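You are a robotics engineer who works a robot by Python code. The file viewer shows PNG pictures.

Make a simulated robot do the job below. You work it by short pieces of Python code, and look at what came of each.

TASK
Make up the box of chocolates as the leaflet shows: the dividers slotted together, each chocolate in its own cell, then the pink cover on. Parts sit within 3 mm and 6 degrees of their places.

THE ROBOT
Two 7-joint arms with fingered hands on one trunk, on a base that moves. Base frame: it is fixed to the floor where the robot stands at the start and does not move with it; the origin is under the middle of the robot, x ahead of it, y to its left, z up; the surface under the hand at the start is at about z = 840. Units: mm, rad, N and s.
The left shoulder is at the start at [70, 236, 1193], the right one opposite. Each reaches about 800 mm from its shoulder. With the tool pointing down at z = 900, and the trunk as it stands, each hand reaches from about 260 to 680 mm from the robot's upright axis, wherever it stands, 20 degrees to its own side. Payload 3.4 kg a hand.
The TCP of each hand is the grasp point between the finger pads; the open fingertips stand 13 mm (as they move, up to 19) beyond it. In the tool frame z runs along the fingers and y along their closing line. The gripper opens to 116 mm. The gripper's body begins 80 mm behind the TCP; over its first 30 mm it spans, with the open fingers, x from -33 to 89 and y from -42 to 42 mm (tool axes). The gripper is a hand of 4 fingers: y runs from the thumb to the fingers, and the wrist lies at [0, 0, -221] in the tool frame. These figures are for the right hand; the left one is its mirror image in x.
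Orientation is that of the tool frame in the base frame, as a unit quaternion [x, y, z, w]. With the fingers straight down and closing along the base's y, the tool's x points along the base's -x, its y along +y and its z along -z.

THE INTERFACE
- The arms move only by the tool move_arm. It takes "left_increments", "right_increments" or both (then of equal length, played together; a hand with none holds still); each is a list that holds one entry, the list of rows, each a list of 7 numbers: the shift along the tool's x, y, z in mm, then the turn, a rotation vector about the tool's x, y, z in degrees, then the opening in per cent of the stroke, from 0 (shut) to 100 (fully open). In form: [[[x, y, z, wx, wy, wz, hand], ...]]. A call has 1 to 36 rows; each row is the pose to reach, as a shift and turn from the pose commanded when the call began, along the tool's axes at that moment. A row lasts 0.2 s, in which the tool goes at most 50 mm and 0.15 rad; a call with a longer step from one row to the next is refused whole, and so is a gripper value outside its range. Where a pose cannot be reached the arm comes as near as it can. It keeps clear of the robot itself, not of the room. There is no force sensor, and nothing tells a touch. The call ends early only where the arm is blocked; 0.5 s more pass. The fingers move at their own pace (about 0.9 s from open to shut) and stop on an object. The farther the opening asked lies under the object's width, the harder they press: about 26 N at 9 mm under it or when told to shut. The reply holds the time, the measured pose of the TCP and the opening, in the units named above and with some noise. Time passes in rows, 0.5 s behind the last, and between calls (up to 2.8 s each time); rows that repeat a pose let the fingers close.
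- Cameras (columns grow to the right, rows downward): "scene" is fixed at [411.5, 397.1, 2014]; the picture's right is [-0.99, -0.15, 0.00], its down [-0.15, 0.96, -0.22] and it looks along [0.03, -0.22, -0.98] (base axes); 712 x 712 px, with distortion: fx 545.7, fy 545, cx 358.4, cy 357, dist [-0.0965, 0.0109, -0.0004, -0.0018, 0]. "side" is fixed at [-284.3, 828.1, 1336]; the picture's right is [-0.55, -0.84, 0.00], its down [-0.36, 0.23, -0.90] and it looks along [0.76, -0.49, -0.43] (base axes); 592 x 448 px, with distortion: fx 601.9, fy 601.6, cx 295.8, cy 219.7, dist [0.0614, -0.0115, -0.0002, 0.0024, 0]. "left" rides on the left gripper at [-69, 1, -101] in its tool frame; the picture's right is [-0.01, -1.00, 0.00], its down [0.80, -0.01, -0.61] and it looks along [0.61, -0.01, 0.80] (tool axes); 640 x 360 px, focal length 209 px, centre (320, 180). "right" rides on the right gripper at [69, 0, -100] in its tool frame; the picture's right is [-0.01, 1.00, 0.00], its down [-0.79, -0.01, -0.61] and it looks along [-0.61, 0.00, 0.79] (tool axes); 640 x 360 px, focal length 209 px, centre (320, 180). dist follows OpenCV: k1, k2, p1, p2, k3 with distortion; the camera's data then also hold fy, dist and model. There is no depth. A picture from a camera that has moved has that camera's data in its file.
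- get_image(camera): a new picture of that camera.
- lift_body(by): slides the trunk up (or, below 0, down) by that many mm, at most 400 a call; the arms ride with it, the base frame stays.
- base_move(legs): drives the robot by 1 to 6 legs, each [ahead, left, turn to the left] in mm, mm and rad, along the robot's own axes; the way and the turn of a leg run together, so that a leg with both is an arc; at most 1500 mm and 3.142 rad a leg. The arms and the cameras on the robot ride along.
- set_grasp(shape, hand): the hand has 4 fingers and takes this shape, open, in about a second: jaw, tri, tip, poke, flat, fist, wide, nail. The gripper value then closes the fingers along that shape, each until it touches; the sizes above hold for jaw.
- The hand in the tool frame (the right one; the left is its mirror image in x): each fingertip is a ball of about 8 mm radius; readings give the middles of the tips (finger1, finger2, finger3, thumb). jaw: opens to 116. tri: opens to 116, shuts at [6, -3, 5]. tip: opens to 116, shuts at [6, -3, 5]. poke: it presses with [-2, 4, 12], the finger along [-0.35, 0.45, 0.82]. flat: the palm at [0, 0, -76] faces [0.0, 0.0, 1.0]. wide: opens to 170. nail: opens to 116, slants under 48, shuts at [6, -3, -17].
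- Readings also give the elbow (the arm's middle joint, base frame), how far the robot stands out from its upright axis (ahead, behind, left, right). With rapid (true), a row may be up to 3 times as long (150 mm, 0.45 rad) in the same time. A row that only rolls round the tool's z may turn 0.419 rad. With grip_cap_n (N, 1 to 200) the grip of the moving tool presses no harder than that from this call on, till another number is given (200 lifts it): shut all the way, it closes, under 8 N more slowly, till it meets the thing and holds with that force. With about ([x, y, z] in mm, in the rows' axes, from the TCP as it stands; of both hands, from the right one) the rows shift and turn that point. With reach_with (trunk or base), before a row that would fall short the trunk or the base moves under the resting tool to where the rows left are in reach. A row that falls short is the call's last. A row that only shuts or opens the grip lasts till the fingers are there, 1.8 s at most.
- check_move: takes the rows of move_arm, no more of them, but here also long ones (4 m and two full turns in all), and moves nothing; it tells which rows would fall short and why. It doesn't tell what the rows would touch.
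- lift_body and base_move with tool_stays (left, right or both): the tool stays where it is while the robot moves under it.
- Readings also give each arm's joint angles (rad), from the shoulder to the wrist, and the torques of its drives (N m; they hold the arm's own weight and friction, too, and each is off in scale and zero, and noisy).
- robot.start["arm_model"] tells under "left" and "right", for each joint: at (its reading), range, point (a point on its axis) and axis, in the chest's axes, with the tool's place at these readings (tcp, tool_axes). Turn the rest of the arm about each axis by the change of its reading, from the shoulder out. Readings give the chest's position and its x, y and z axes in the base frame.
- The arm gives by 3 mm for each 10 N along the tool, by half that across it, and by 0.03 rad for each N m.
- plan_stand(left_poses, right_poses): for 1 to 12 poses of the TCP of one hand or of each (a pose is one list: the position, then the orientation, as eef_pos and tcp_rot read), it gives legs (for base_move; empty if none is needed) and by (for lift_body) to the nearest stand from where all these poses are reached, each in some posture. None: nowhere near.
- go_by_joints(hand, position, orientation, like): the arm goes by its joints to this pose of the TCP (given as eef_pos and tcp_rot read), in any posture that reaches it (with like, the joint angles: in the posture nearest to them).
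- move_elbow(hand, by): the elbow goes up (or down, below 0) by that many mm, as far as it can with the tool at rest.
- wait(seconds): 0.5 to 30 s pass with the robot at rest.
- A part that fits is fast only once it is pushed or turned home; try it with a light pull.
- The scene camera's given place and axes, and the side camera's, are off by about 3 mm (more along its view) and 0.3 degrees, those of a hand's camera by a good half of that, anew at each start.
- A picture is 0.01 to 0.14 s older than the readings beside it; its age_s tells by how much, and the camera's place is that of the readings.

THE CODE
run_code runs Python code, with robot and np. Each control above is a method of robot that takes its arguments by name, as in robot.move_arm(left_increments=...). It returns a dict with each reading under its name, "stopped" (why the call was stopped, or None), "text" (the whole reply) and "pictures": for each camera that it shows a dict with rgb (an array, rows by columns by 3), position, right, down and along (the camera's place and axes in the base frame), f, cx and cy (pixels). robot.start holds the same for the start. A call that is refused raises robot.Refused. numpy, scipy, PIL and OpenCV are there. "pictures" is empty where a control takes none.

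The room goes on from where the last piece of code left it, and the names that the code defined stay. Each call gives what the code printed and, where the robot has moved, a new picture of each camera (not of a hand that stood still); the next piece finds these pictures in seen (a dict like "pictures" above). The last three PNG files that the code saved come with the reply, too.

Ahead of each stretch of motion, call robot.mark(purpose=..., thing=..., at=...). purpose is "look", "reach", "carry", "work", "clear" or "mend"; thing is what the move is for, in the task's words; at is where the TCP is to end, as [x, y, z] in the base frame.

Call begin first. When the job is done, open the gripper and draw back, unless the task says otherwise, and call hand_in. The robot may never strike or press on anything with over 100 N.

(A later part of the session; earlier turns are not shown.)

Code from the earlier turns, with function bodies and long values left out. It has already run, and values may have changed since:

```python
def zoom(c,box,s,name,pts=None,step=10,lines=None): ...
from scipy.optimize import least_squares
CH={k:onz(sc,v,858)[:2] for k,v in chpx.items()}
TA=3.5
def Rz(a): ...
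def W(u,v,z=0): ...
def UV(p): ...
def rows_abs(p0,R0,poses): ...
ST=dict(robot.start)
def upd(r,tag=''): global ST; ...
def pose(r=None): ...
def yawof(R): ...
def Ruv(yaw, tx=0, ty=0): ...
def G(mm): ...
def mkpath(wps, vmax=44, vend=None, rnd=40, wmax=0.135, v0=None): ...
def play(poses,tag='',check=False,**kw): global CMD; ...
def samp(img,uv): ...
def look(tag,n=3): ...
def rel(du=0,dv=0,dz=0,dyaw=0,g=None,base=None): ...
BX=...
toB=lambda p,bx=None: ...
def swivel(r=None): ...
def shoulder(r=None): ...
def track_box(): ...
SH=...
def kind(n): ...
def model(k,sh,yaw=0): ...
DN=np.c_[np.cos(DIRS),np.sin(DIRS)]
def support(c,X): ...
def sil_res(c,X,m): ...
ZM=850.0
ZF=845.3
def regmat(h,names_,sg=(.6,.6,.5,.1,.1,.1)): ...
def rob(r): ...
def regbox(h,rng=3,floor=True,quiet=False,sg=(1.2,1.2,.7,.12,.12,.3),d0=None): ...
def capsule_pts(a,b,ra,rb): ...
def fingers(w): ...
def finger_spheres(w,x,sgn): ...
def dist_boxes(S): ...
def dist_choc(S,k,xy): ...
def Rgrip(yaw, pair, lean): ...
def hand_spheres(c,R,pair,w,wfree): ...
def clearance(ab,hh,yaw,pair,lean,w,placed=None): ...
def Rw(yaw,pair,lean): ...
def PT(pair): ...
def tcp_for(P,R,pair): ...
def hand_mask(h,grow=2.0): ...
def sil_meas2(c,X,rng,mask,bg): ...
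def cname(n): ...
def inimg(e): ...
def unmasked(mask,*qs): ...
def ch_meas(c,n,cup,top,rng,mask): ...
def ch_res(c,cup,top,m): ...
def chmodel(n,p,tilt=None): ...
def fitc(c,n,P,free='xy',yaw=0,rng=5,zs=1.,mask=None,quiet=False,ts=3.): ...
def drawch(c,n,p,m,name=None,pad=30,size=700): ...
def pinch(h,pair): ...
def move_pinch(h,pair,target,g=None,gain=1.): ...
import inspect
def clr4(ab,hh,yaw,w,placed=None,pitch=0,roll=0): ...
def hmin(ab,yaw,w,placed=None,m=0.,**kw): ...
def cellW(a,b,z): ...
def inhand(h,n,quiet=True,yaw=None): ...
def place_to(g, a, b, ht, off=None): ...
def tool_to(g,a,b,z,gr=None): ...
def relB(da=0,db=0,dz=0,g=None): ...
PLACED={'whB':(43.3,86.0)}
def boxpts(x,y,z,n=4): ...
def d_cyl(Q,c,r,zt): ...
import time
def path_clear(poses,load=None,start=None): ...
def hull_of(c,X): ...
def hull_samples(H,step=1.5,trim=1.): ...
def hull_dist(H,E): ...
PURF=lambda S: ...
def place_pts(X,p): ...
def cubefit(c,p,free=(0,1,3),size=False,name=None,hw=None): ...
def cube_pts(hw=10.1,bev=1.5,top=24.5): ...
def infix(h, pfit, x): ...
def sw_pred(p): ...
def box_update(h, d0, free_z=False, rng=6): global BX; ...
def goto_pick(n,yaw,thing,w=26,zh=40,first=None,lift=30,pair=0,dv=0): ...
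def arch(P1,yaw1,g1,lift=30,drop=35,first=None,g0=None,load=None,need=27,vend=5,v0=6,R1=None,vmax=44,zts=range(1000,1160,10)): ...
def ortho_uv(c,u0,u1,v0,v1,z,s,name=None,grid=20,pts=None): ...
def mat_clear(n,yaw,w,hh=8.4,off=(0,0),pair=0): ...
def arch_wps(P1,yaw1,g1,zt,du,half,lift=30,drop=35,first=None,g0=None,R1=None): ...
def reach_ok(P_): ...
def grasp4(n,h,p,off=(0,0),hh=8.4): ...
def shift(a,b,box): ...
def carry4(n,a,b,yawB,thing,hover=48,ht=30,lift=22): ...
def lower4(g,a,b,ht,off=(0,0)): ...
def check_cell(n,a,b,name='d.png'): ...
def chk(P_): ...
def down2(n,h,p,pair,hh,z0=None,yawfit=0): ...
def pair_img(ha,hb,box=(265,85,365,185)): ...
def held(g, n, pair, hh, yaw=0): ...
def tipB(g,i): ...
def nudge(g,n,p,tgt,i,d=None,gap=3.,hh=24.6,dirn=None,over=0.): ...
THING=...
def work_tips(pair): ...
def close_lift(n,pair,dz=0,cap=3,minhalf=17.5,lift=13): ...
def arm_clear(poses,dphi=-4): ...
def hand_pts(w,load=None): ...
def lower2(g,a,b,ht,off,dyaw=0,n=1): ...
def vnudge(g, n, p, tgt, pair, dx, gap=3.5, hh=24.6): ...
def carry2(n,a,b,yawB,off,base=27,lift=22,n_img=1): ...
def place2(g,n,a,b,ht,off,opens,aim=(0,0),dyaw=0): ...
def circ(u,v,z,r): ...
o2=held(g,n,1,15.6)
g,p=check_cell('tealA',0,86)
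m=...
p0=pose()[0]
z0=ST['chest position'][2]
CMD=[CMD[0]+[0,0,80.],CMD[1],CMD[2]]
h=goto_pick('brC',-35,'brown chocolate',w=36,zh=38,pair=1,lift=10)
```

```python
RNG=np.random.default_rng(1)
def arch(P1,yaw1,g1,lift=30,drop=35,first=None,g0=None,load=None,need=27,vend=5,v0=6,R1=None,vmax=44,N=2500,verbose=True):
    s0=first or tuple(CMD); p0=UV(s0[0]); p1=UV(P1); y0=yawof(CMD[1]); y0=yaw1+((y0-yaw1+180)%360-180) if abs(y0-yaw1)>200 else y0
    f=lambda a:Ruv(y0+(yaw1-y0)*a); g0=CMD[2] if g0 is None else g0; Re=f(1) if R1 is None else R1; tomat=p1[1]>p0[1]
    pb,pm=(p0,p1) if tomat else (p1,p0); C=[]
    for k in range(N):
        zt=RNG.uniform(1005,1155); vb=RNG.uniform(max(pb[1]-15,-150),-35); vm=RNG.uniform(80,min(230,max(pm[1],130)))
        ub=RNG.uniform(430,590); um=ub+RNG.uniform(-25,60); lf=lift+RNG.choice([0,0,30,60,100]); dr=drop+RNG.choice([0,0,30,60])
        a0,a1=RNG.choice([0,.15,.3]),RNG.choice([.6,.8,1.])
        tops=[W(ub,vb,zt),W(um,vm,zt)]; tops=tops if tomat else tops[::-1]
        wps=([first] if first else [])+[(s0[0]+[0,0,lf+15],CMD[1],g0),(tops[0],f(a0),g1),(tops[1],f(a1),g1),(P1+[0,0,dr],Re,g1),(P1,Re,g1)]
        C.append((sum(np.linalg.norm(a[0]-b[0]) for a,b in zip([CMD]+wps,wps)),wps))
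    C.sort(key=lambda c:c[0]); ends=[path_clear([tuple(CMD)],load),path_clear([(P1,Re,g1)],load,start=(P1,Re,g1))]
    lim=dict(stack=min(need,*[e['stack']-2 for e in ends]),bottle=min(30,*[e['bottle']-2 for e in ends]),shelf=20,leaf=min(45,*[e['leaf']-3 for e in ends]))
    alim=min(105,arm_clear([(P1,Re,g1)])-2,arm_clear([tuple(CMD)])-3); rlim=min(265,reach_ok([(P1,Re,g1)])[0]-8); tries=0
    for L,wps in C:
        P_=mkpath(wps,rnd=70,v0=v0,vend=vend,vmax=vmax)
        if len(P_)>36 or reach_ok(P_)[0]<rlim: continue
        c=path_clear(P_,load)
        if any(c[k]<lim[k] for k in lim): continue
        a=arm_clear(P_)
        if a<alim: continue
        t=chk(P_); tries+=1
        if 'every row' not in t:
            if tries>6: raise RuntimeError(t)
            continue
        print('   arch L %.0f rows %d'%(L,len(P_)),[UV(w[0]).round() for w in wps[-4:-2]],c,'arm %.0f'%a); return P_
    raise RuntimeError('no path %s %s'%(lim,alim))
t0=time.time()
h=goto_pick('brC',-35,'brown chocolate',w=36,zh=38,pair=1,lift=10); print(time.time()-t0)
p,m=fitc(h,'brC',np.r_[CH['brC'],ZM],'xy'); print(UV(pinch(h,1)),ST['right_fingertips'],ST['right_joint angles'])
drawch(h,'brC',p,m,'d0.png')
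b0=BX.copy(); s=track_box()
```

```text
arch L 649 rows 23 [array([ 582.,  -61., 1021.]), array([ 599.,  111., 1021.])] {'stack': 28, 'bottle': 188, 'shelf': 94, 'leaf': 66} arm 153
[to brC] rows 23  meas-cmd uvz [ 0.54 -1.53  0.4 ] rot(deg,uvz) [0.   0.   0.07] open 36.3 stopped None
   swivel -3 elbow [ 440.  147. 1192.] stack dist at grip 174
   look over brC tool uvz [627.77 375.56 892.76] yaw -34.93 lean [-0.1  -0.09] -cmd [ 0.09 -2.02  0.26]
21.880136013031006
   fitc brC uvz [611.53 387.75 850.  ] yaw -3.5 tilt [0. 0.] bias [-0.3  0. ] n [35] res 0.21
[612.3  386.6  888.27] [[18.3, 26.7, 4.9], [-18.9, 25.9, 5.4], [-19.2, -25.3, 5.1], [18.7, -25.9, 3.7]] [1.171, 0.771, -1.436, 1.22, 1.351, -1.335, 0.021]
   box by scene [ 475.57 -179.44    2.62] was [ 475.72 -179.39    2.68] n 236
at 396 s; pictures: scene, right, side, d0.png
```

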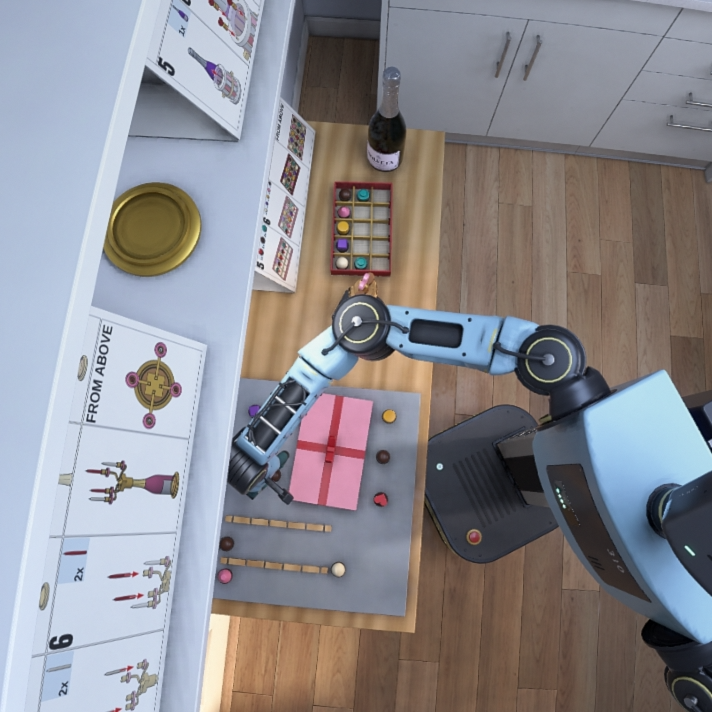

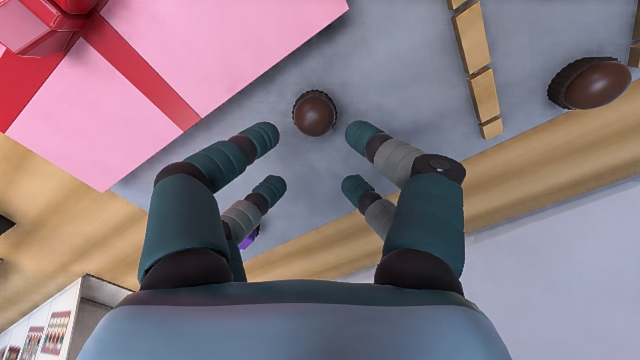

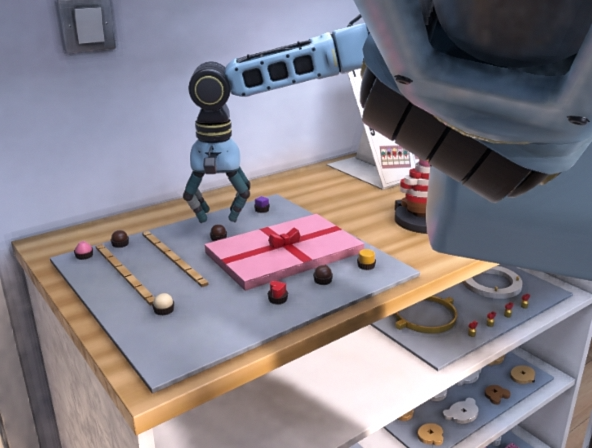

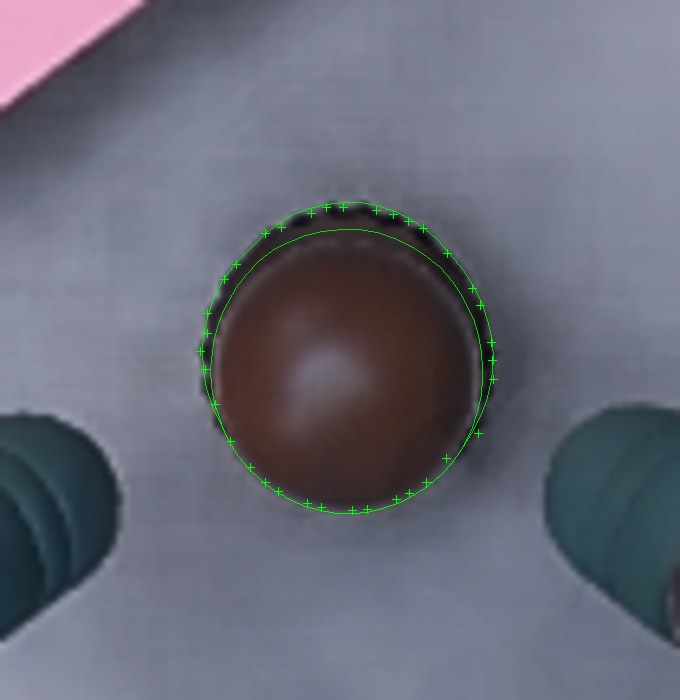

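```python
h,p,o=down2('brC',h,p,1,8.5)
```

```text
[down] rows 4  meas-cmd uvz [ 0.38 -1.62 -0.03] rot(deg,uvz) [0.   0.   0.07] open 36.3 stopped None
   look brC at grip tool uvz [627.57 376.32 862.77] yaw -34.98 lean [-0.14 -0.08] -cmd [ 0.66 -2.41  0.04]
   fitc brC uvz [612.03 387.77 850.  ] yaw -3.5 tilt [0. 0.] bias [-0.4  0. ] n [28] res 0.22
   offset in tool [ 0.29  0.28 -0.21] tips h 8.3 by readings 8.2
at 397 s; pictures: scene, right, side, d.png
```

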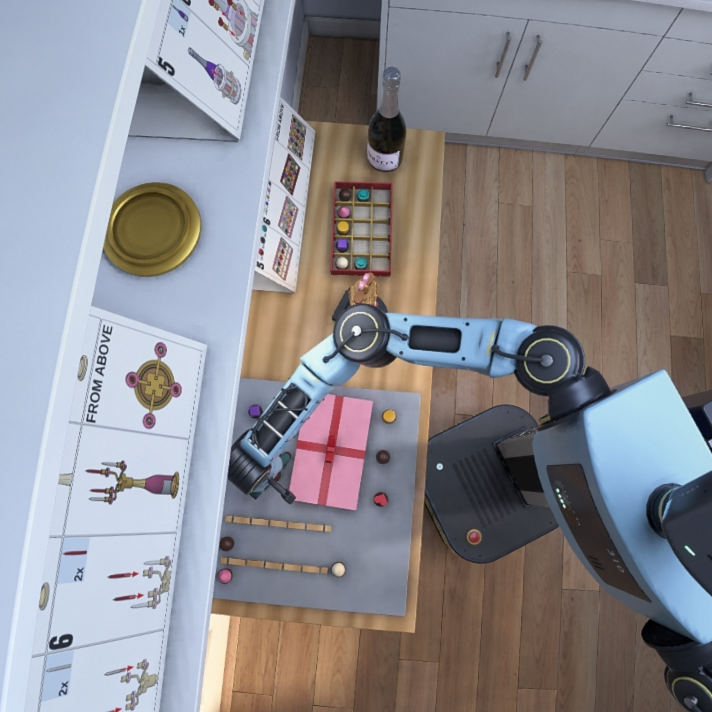

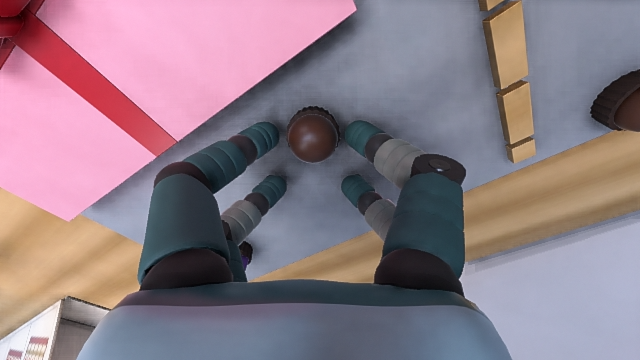

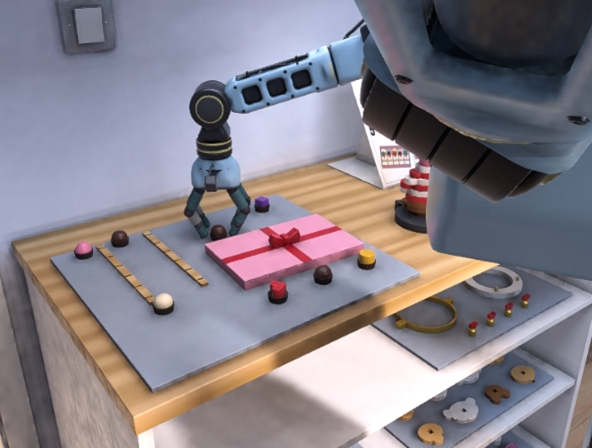

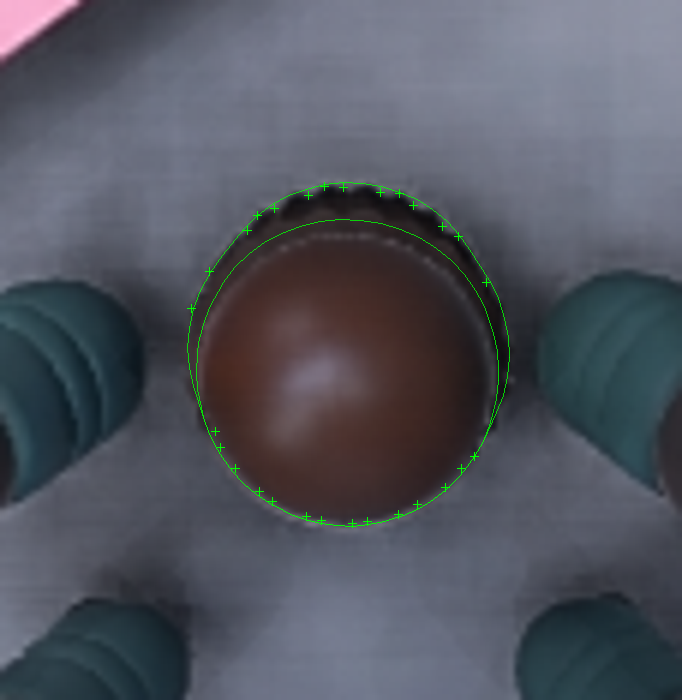

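```python
def close_lift(n,pair,dz=0,cap=3,minhalf=17.5,lift=13,rows=2):
    play([rel(dz=dz,g=0)]*rows,'close',grip_cap_n=cap); print('  ',ST['time'],ST['right_fingertips'])
    h0=look(n+' closed',1)
    play([rel(dz=3),rel(dz=8),rel(dz=lift)],'lift'); print('  ',ST['time'],ST['right_fingertips'])
    h1=look(n+' lifted',1); box=(265,85,365,185) if pair==1 else (265,130,365,230); pair_img(h0,h1,box)
    c=(312,134) if pair==1 else (312,184)
    try: sh,cc=shift(h0,h1,(c[0]-17,c[1]-17,c[0]+17,c[1]+17))
    except Exception: sh,cc=np.array([99,99]),0
    print('   shift',sh,cc); y=work_tips(pair)
    assert (y.max()-y.min())/2>minhalf and np.abs(sh).max()<2.0,'grip not sure'
    return h1
def preplan(a,b,yawB,off,base=30,dz=13):
    global CMD
    C0=list(CMD); CMD=[CMD[0]+[0,0,dz],CMD[1],0.]
    global chk
    _chk=chk
    def chk2(P_):
        r=robot.check_move(right_increments=[rows_abs(C0[0],C0[1],P_[:36])]); return r['text'].split('\n')[0]
    chk=chk2
    try:
        Rb=Ruv(BX[2]+yawB); P1=cellW(a,b,ZF+base)-Rb@off+W(0,1.2,.5)
        return arch(P1,BX[2]+yawB,0,lift=22,drop=30,load=boxpts((off[0]-15,off[0]+15),(-15,15),(0,off[2]+1)))
    finally: CMD=C0; chk=_chk
def pick_carry(n,pair,hh,a,b,yawB,dz=0,cap=3,rows=2,base=30,ht=24.4,minhalf=17.5):
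    off=np.array([19.*pair,0,4.5+hh]); P_=preplan(a,b,yawB,off,base,13+dz)
    robot.mark(purpose='carry',thing=THING[n[:2]],at=[float(x) for x in cellW(a,b,ZF+ht+4.8)-Ruv(BX[2]+yawB)@[19.*pair,0,0]])
    h=close_lift(n,pair,dz=dz,cap=cap,rows=rows,minhalf=minhalf)
    o=held(h,n,pair,hh) if kind(n) not in ('pur','heart') else off
    play(P_,'to box'); print('  ',ST['time'],ST['right_fingertips'],'swivel %.0f'%swivel())
    h1=look(n+' over cell',1); g=regbox(h1); pair_img(h,h1,(265,85,365,185) if pair==1 else (265,130,365,230)); return h,g,o
h,g,OFFc=pick_carry('brC',1,8.6,0,43,-135,dz=.3)
o2=held(g,'brC',1,8.6)
```

```text
arch L 699 rows 24 [array([ 629.,  206., 1008.]), array([ 572.,  -46., 1008.])] {'stack': 35, 'bottle': 138, 'shelf': 107, 'leaf': 71} arm 159
[close] rows 2  meas-cmd uvz [ 0.38 -1.52 -0.13] rot(deg,uvz) [0.   0.   0.07] open 21.4 stopped None
   398.7 [[18.7, 20.7, 4.8], [-18.7, 12.0, 6.1], [-18.9, -10.7, 4.6], [19.3, -23.8, 5.6]]
   look brC closed tool uvz [627.56 376.42 862.94] yaw -34.98 lean [-0.12 -0.09] -cmd [ 0.64 -2.31 -0.09]
[lift] rows 3  meas-cmd uvz [-1.08 -0.93  1.37] rot(deg,uvz) [0.   0.   0.18] open 18.2 stopped None
   399.8 [[18.7, 20.0, 5.4], [-18.8, 7.0, 4.6], [-19.0, -5.2, 3.5], [18.6, -22.1, 5.1]]
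   look brC lifted tool uvz [627.32 377.39 876.77] yaw -34.88 lean [-0.05 -0.03] -cmd [ 0.4  -1.34  0.74]
   shift [-0.65  0.74] 0.988
   held [18.55 -1.61 13.1 ] n [26] in box [161.3  559.34 863.68]
[to box] rows 24  meas-cmd uvz [ 0.81 -2.24 -0.2 ] rot(deg,uvz) [ 0.15 -0.06  0.32] open 17.8 stopped None
   405.7 [[19.3, 19.2, 3.7], [-18.8, 7.0, 4.6], [-19.0, -5.2, 3.5], [19.1, -21.6, 3.1]] swivel 39
   look brC over cell tool uvz [ 461.44 -151.68  887.57] yaw -132.11 lean [0.01 0.18] -cmd [ 0.64 -2.36 -1.33]
   reg d [-0.18  0.49 -0.61  0.06  0.   -0.45] n 120 74 sd [0.09 0.11 0.13] | tool in box [-13.01  28.87 886.97] yaw -135.17 lean [0.01 0.24]
   held [13.84 -1.66 13.09] n [21] in box [ -4.35  39.86 873.93]
at 406 s; pictures: scene, right, side, d.png
```

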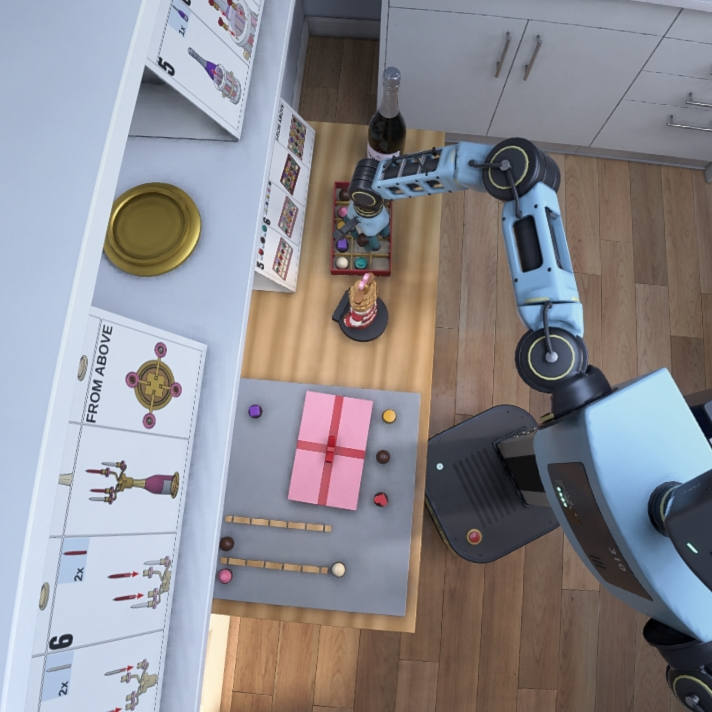

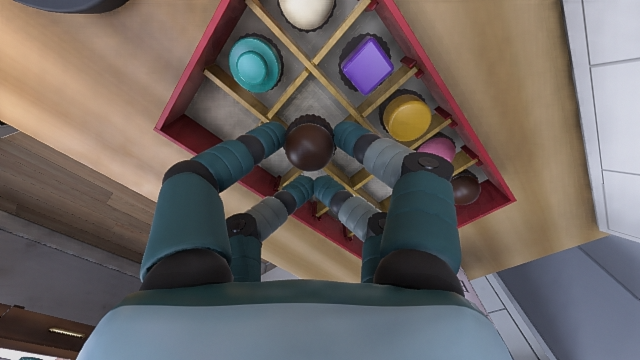

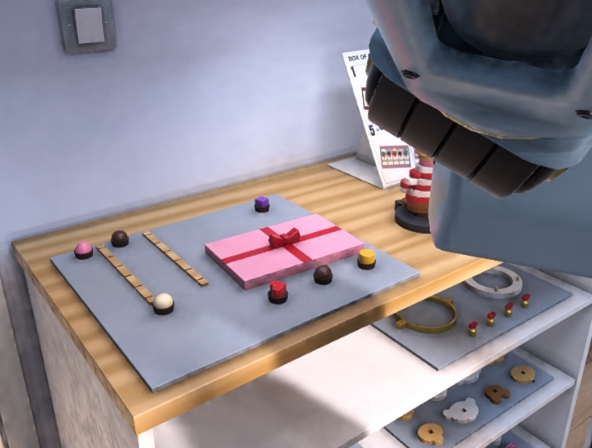

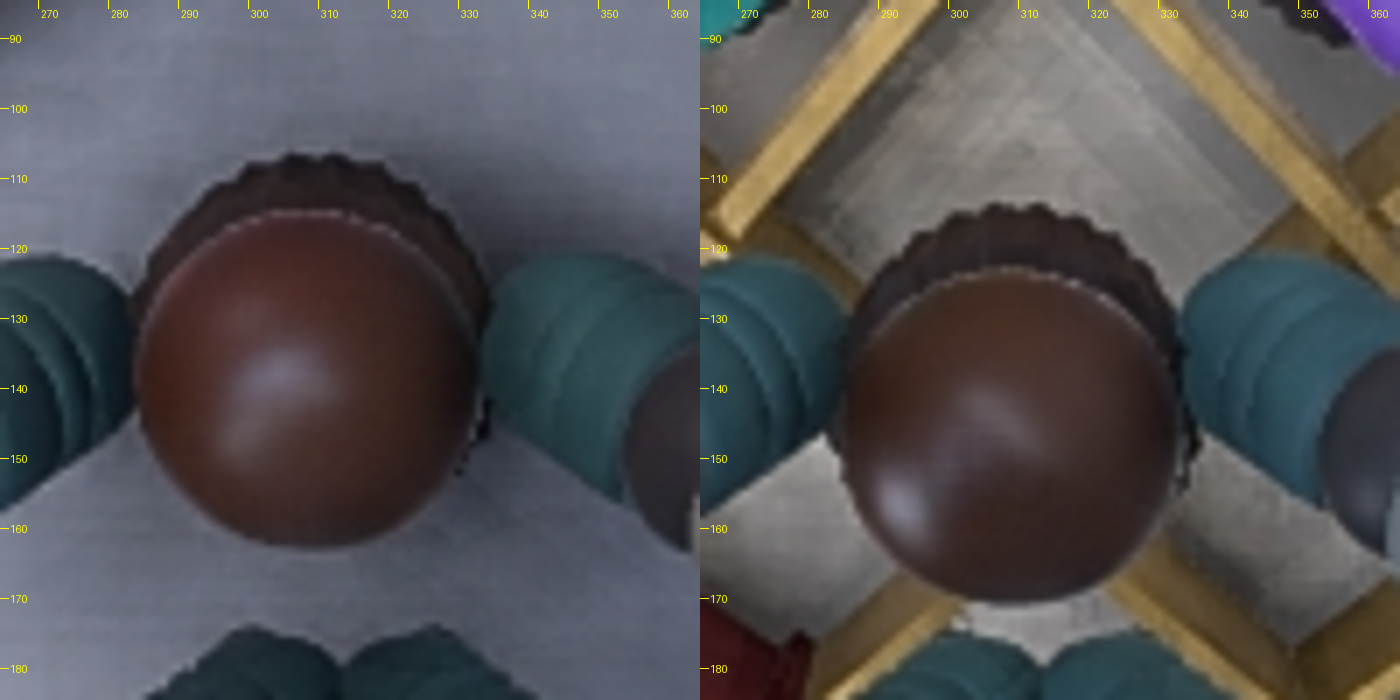

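```python
h1=look('brC again',1); g=regbox(h1); o2=held(g,'brC',1,8.6); print(ST['time'])
off=o2+[-1.3,0,0]; pt,R=g['tool']; c=pt+R@off; t=cellW(0,43,0); d=np.r_[t[:2]-c[:2],ZF+24.3+4.8-pt[2]]; print(UV(d))
assert o2[0]>10
P0=CMD[0].copy(); R=CMD[1]
play([(P0+d*[.7,.7,.35],R,0),(P0+d*[1,1,.8],R,0),(P0+d,R,0),(P0+d,R,G(24)),(P0+d,R,G(33))],'down and open',grip_cap_n=4); print(ST['time'],ST['right_fingertips'])
g,p=check_cell('brC',0,43)
```

```text
look brC again tool uvz [ 461.44 -151.68  887.57] yaw -132.11 lean [0.01 0.18] -cmd [ 0.64 -2.36 -1.33]
   reg d [-0.17  0.48 -0.6   0.07 -0.   -0.46] n 120 69 sd [0.09 0.11 0.13] | tool in box [-13.    28.86 886.98] yaw -135.18 lean [0.01 0.25]
   held [13.83 -1.62 13.09] n [21] in box [ -4.32  39.82 873.94]
405.7
[  5.05   4.33 -12.58]
[down and open] rows 5  meas-cmd uvz [ 1.24 -0.4  -1.92] rot(deg,uvz) [ 0.15 -0.06  0.32] open 33.4 stopped None
407.3 [[19.1, 23.6, 4.4], [-18.8, 24.3, 3.8], [-18.8, -23.0, 3.9], [19.4, -25.1, 4.9]]
   look brC released tool uvz [ 466.57 -145.6   874.21] yaw -132.08 lean [0.05 0.21] -cmd [ 0.71 -0.61 -2.11]
   reg d [ 0.32 -0.01  0.5   0.02  0.01 -0.48] n 138 72 sd [0.08 0.09 0.14] | tool in box [ -7.13  34.2  874.71] yaw -135.17 lean [0.04 0.23]
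   fitc: too few edges [4]
at 407 s; pictures: scene, right, side, d.png
```

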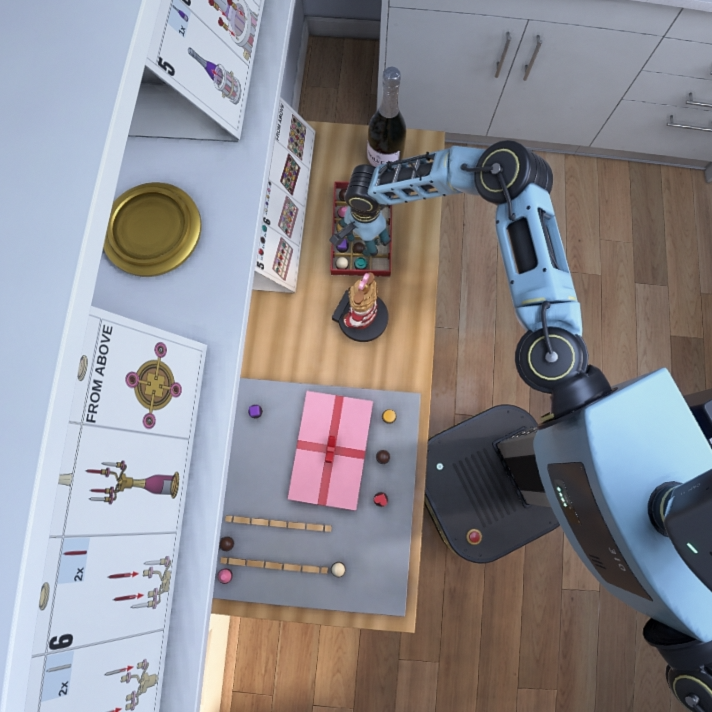

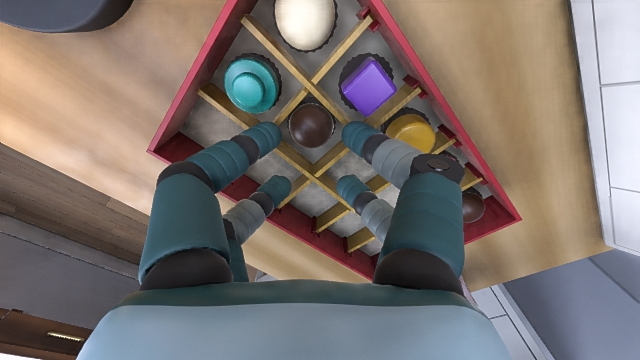

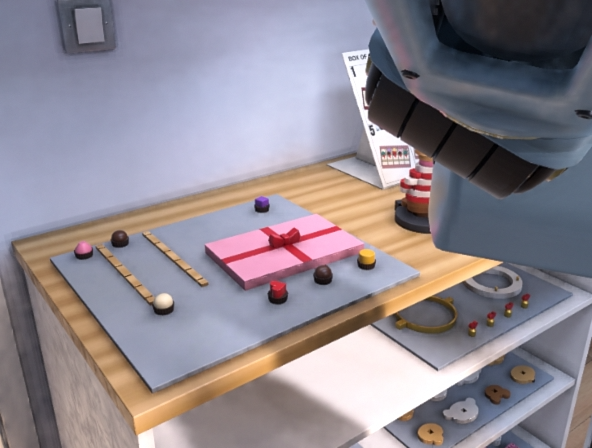

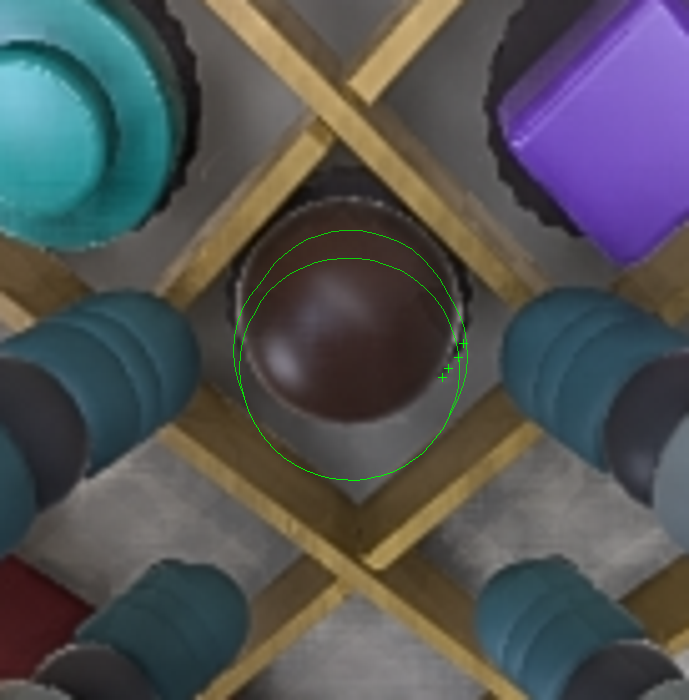

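```python
def domefit(c,P,name=None,rng=3,R_=13.35):
    # fit the dome by the bright rim line or the outer edge
    p=np.array(P,float); img=c['rgb'].astype(float); mask=hand_mask(c); X=model('dome',dict(SH,dome=[R_,12.2]))[1]
    for it in range(4):
        uv,_,i=support(c,X+p); t=np.arange(-rng,rng+.01,.125) if it<2 else np.arange(-1.5,1.51,.125)
        S=samp(img,uv[:,None]+t[None,:,None]*DN[:,None]); Sr=samp(img,uv[:,None]+(t-1.2)[None,:,None]*DN[:,None]); So=samp(img,uv[:,None]+(t+1.2)[None,:,None]*DN[:,None])
        red=lambda S:(S[...,0]-S[...,2])/(S.sum(-1)+30)
        sc=(S.mean(-1)-Sr.mean(-1))+.5*(S.mean(-1)-So.mean(-1)); k=sc.argmax(1); e=uv+t[k][:,None]*DN; w=sc.max(1)
        ok=(w>8)&inimg(e)&unmasked(mask,e,e+1.5*DN)
        o=least_squares(lambda q:np.r_[rob(sil_res(c,X+np.r_[q,p[2]],(ok,e))/.5),(q-p[:2])/10],p[:2]); p[:2]=o.x
    if name:
        H=hull_of(c,X+p); lo=(H.min(0)-25).astype(int); hi=(H.max(0)+25).astype(int); zoom(c,(*lo,*hi),700/max(hi-lo),name,step=0,lines=[np.vstack([H,H[:1]])],pts=e[ok])
    print('   domefit',toB(p)[:2],'n',ok.sum()); return np.r_[p,np.zeros(5)]
p=domefit(g,cellW(5,48,ZF),'d0.png')
def vnudge(g,n,p,tgt,pair,dx,gap=3.5,hh=24.4,hop=35):
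    # push along the tool's x with a shut pair
    c=toB(p[:3])[:2]; tgt=np.array(tgt,float); t=toB(pinch(g,pair)); pt,R=g['tool']; ax=(Rz(-TA-BX[2])@R[:,0])[:2]; u=ax*np.sign(ax@(tgt-c))
    A=c-u*(dx+gap)-t[:2]; Bq=c-u*dx-t[:2]; C=tgt-u*dx-t[:2]; dz=ZF+hh-.3-t[2]; up=max(ZF+hop-t[2],1)
    print('   pair',t.round(1),'moves',A.round(1),Bq.round(1),C.round(1),'dz %.1f'%dz)
    robot.mark(purpose='work',thing=THING[n[:2]],at=[float(x) for x in relB(*C,dz)[0]])
    g0=CMD[2]
    rows=([relB(0,0,up*.8,g0*.95)] if up>3 else [])+[relB(*(A*.3),up,g0*.55),relB(*(A*.75),up,g0*.15),relB(*A,up,0),relB(*A,(up+dz)/2,0),relB(*A,dz,0),relB(*Bq,dz,0),relB(*((Bq+C)/2),dz,0),relB(*C,dz,0)]
    play(rows,'nudge',grip_cap_n=8)
```

```text
domefit [ 5.29 47.98] n 36
at 407 s; pictures: d0.png
```

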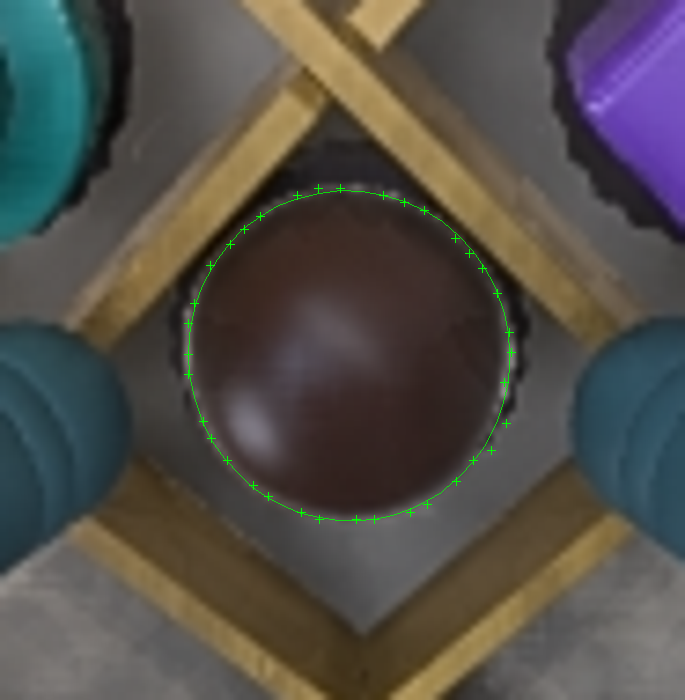

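```python
vnudge(g,'brC',p,(0,43),1,13.9)
print(ST['right_fingertips'])
h=look('brC nudged'); g=regbox(h); print(toB(pinch(g,1)))
p=domefit(g,cellW(0,43,ZF),'d0.png')
```

```text
pair [  6.5  47.5 870.3] moves [11.1 12.8] [ 8.7 10.3] [3.4 5.3] dz -0.9
[nudge] rows 9  meas-cmd uvz [ 2.29 -1.63 -0.65] rot(deg,uvz) [ 0.19 -0.17  0.32] open 0.0 stopped None
[[18.5, 7.2, 5.5], [-19.3, 4.5, 4.9], [-18.7, -6.3, 5.4], [18.9, -3.2, 4.0]]
   look brC nudged tool uvz [ 470.27 -141.6   874.35] yaw -132.06 lean [0.07 0.23] -cmd [ 1.3  -2.09 -1.1 ]
   reg d [-0.27  0.97 -0.89  0.07  0.02 -0.44] n 144 46 sd [0.07 0.08 0.16] | tool in box [ -3.79  39.02 873.46] yaw -135.12 lean [0.05 0.3 ]
[  9.82  52.31 869.04]
   domefit [-0.82 40.54] n 12
at 410 s; pictures: scene, right, side, d0.png
```

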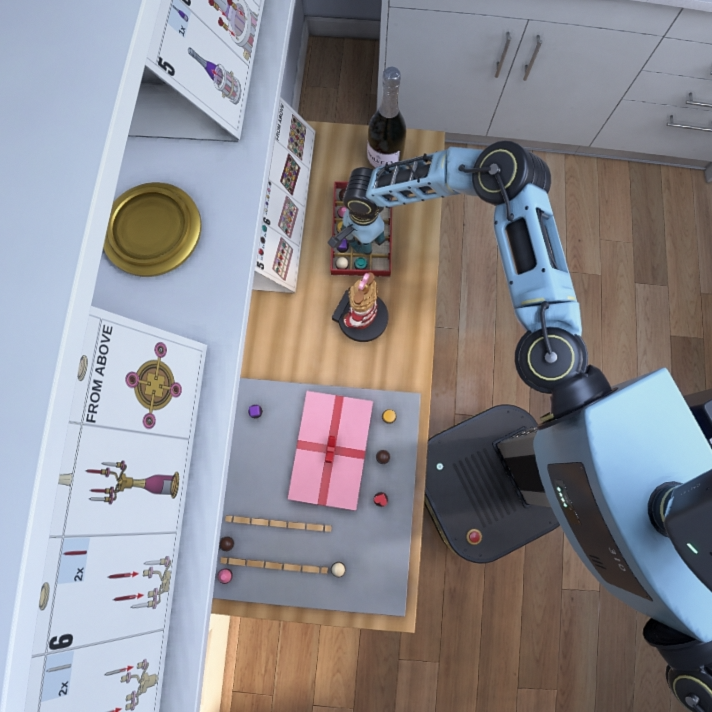

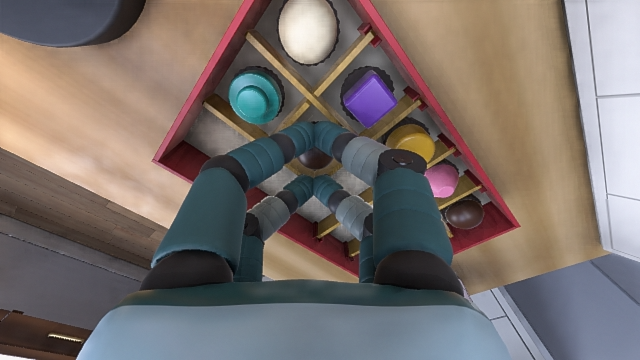

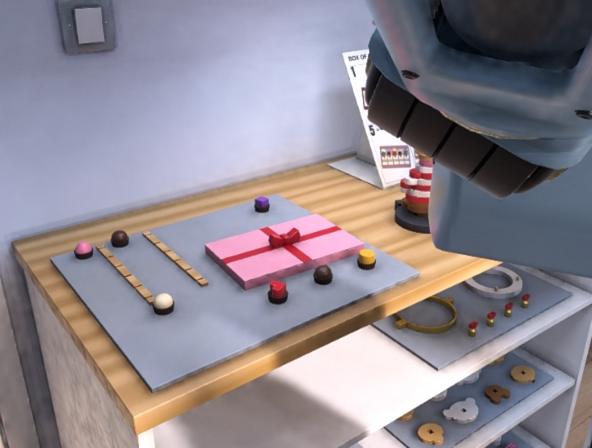

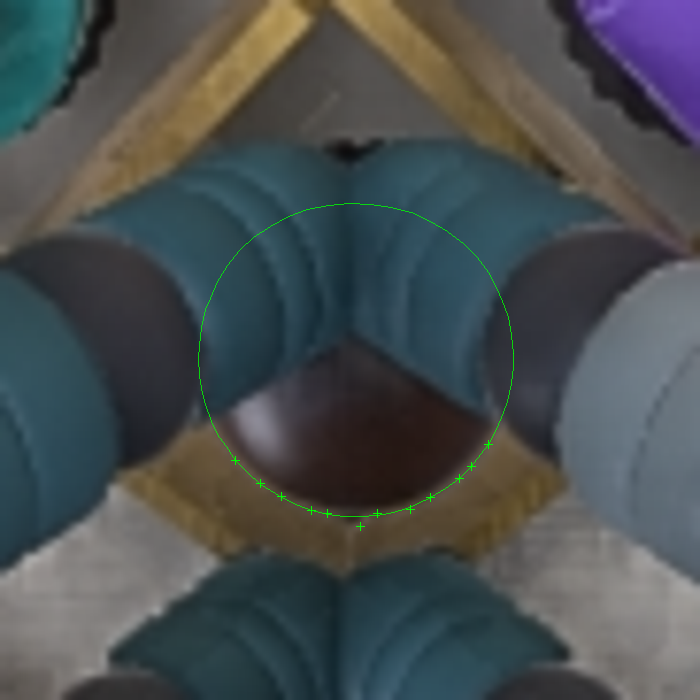

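```python
k=8.3/np.sqrt(2)
play([relB(k*.55,k*.55+.2),relB(k*.8,k*.8+.3),relB(k,k+.4)],'back')
h=look('brC nudged2'); g=regbox(h); print(toB(pinch(g,-1)))
p=domefit(g,cellW(0,43,ZF),'d0.png')
```

```text
[back] rows 3  meas-cmd uvz [ 1.47 -0.83 -1.05] rot(deg,uvz) [ 0.15 -0.06  0.32] open 0.0 stopped None
   look brC nudged2 tool uvz [ 475.36 -134.03  874.58] yaw -132.04 lean [-0.02  0.2 ] -cmd [ 0.81 -1.05 -0.87]
   reg d [ 0.05 -0.26 -0.62  0.08  0.   -0.51] n 145 31 sd [0.06 0.08 0.18] | tool in box [  1.9   45.11 873.97] yaw -135.17 lean [-0.02  0.28]
[-11.44  31.6  869.4 ]
   domefit [ 0.27 42.83] n 8
at 411 s; pictures: scene, right, side, d0.png
```

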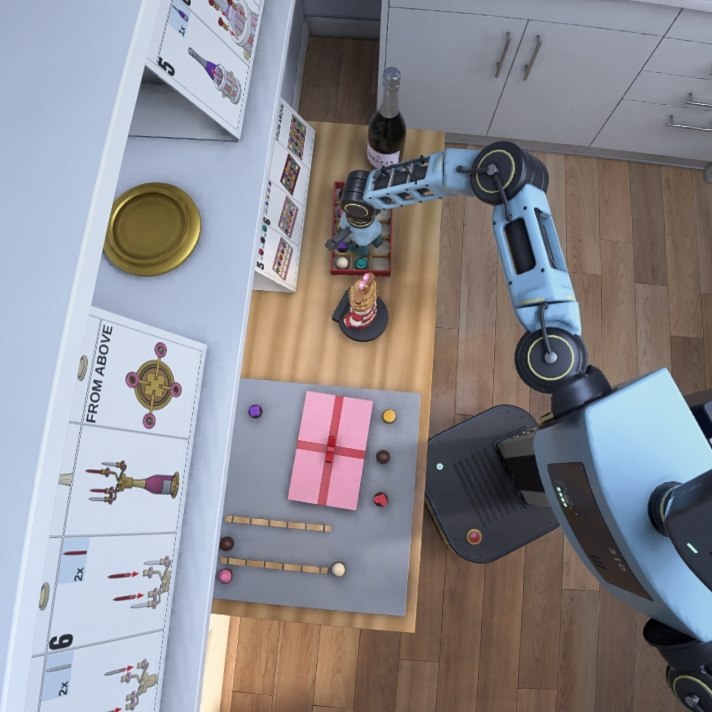

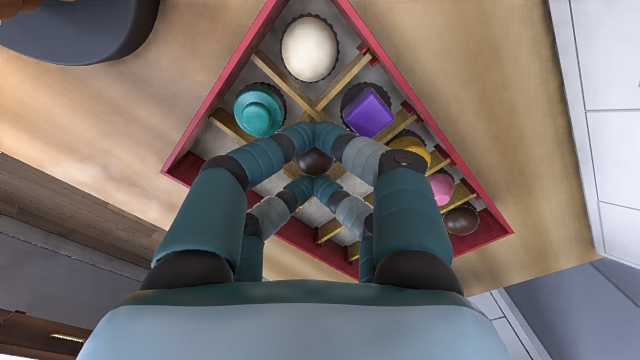

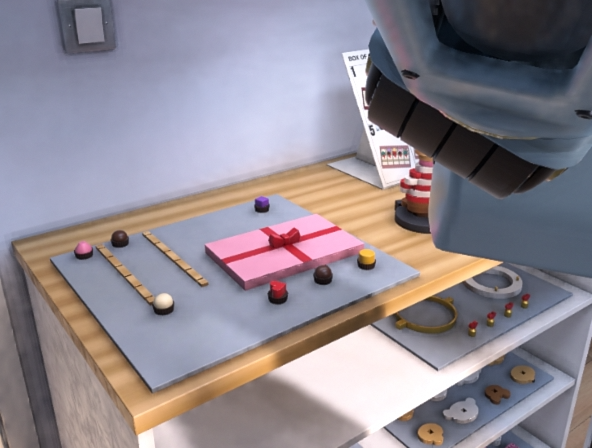

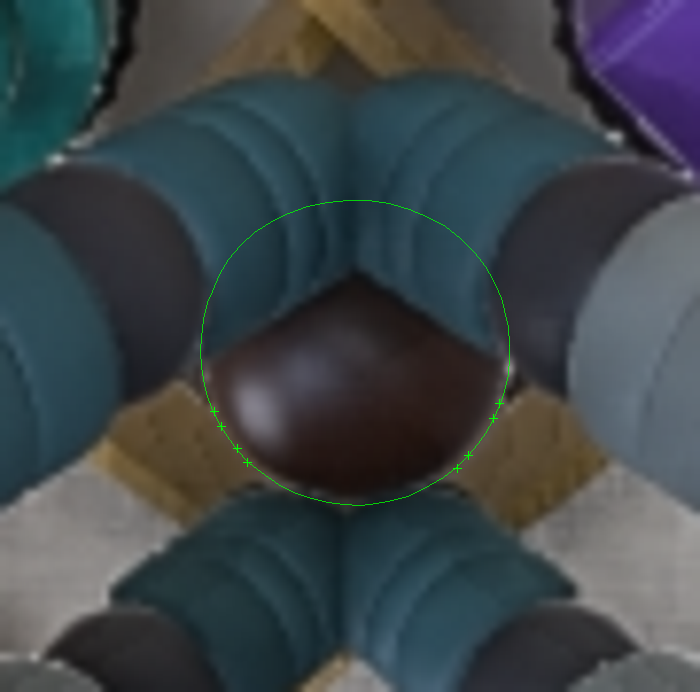

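```python
PLACED['brC']=(.3,42.8)
h=goto_pick('brA',-35,'brown chocolate',w=36,zh=38,pair=-1,first=relB(-1.2,-1.2,6))
p,m=fitc(h,'brA',np.r_[CH['brA'],ZM],'xy'); print(UV(pinch(h,-1)),ST['right_fingertips'],ST['right_joint angles'])
drawch(h,'brA',p,m,'d0.png')
b0=BX.copy(); s=track_box()
```

```text
arch L 753 rows 25 [array([ 570.,  -74., 1024.]), array([ 599.,   82., 1024.])] {'stack': 32, 'bottle': 155, 'shelf': 91, 'leaf': 70} arm 133
[to brA] rows 25  meas-cmd uvz [-0.6 -1.6  0.4] rot(deg,uvz) [ 0.18 -0.18  0.18] open 36.0 stopped None
   swivel -4 elbow [ 400.   48. 1196.] stack dist at grip 130
   look over brA tool uvz [373.01 340.87 892.56] yaw -34.81 lean [0.13 0.05] -cmd [-0.39 -1.51  0.06]
   fitc brA uvz [388.41 330.9  850.  ] yaw -3.5 tilt [0. 0.] bias [-0.15  0.  ] n [34] res 0.19
[388.73 330.19 888.09] [[19.3, 26.0, 4.4], [-18.7, 26.0, 5.3], [-19.5, -25.6, 5.7], [19.0, -25.9, 3.8]] [1.016, 1.14, -1.597, 2.309, 1.026, -1.344, 0.799]
   box by scene [ 475.48 -179.62    2.81] was [ 475.57 -179.44    2.62] n 195
at 417 s; pictures: scene, right, side, d0.png
```

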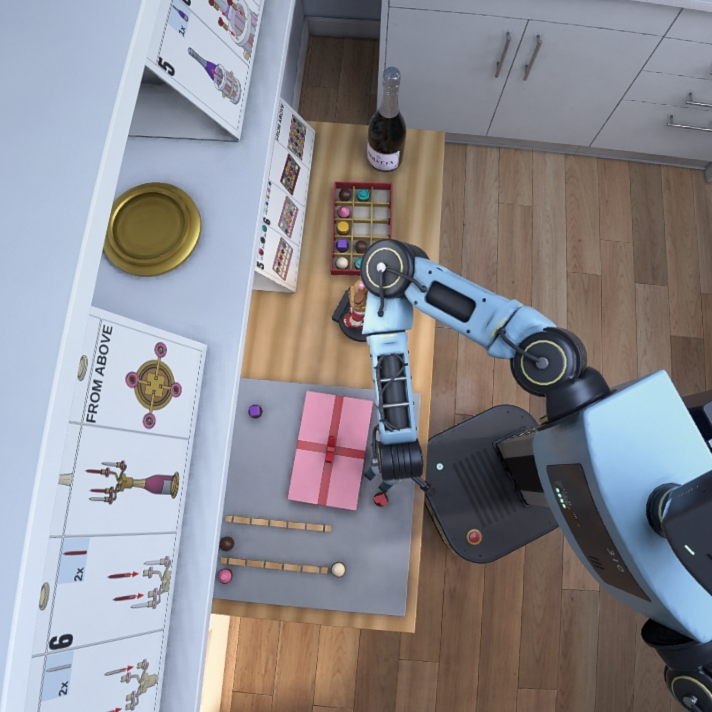

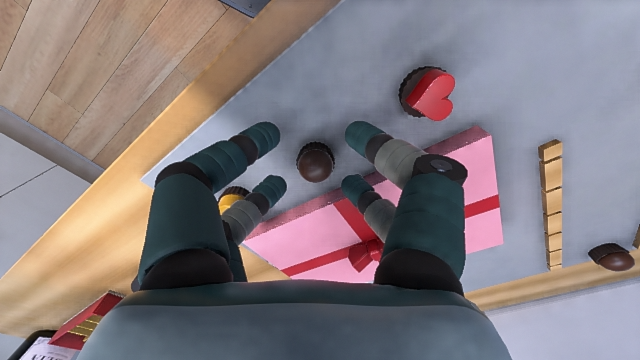

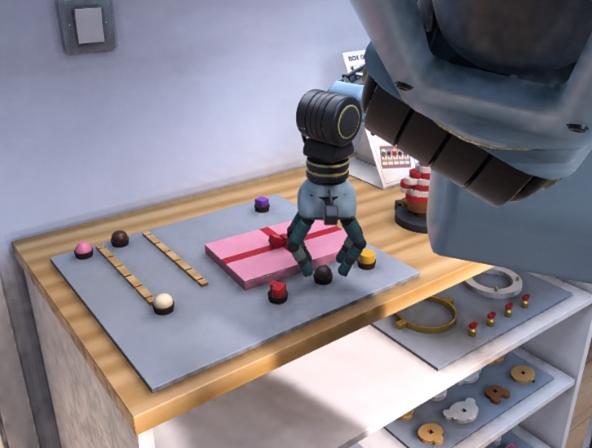

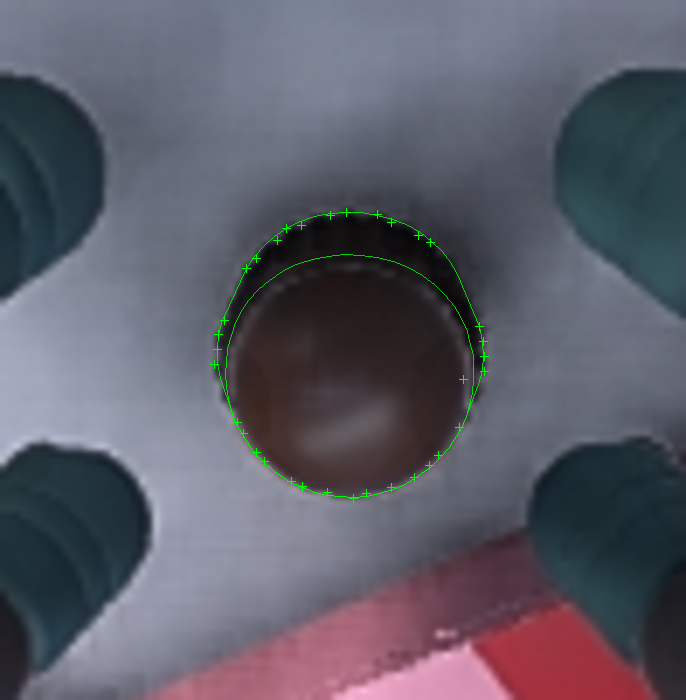

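```python
BX[:3]=[475.6,-179.45,2.63]
exec(inspect.getsource(track_box).replace('n>150','n>230'))
H_HEART2=h
h,p,o=down2('brA',h,p,-1,8.6); print(UV(ST['right_elbow'])); H_HEART3=h
```

```text
[down] rows 4  meas-cmd uvz [ 0.55 -1.97 -0.31] rot(deg,uvz) [ 0.07 -0.15  0.07] open 36.0 stopped None
   look brA at grip tool uvz [373.44 341.21 862.35] yaw -34.90 lean [0.07 0.03] -cmd [ 0.36 -1.88 -0.66]
   fitc brA uvz [387.78 331.62 850.  ] yaw -3.5 tilt [0. 0.] bias [-0.24  0.  ] n [25] res 0.19
   offset in tool [ 1.75  0.14 -0.74] tips h 7.9 by readings 8.2
[ 400.44   52.35 1185.  ]
at 418 s; pictures: scene, right, side, d.png
```

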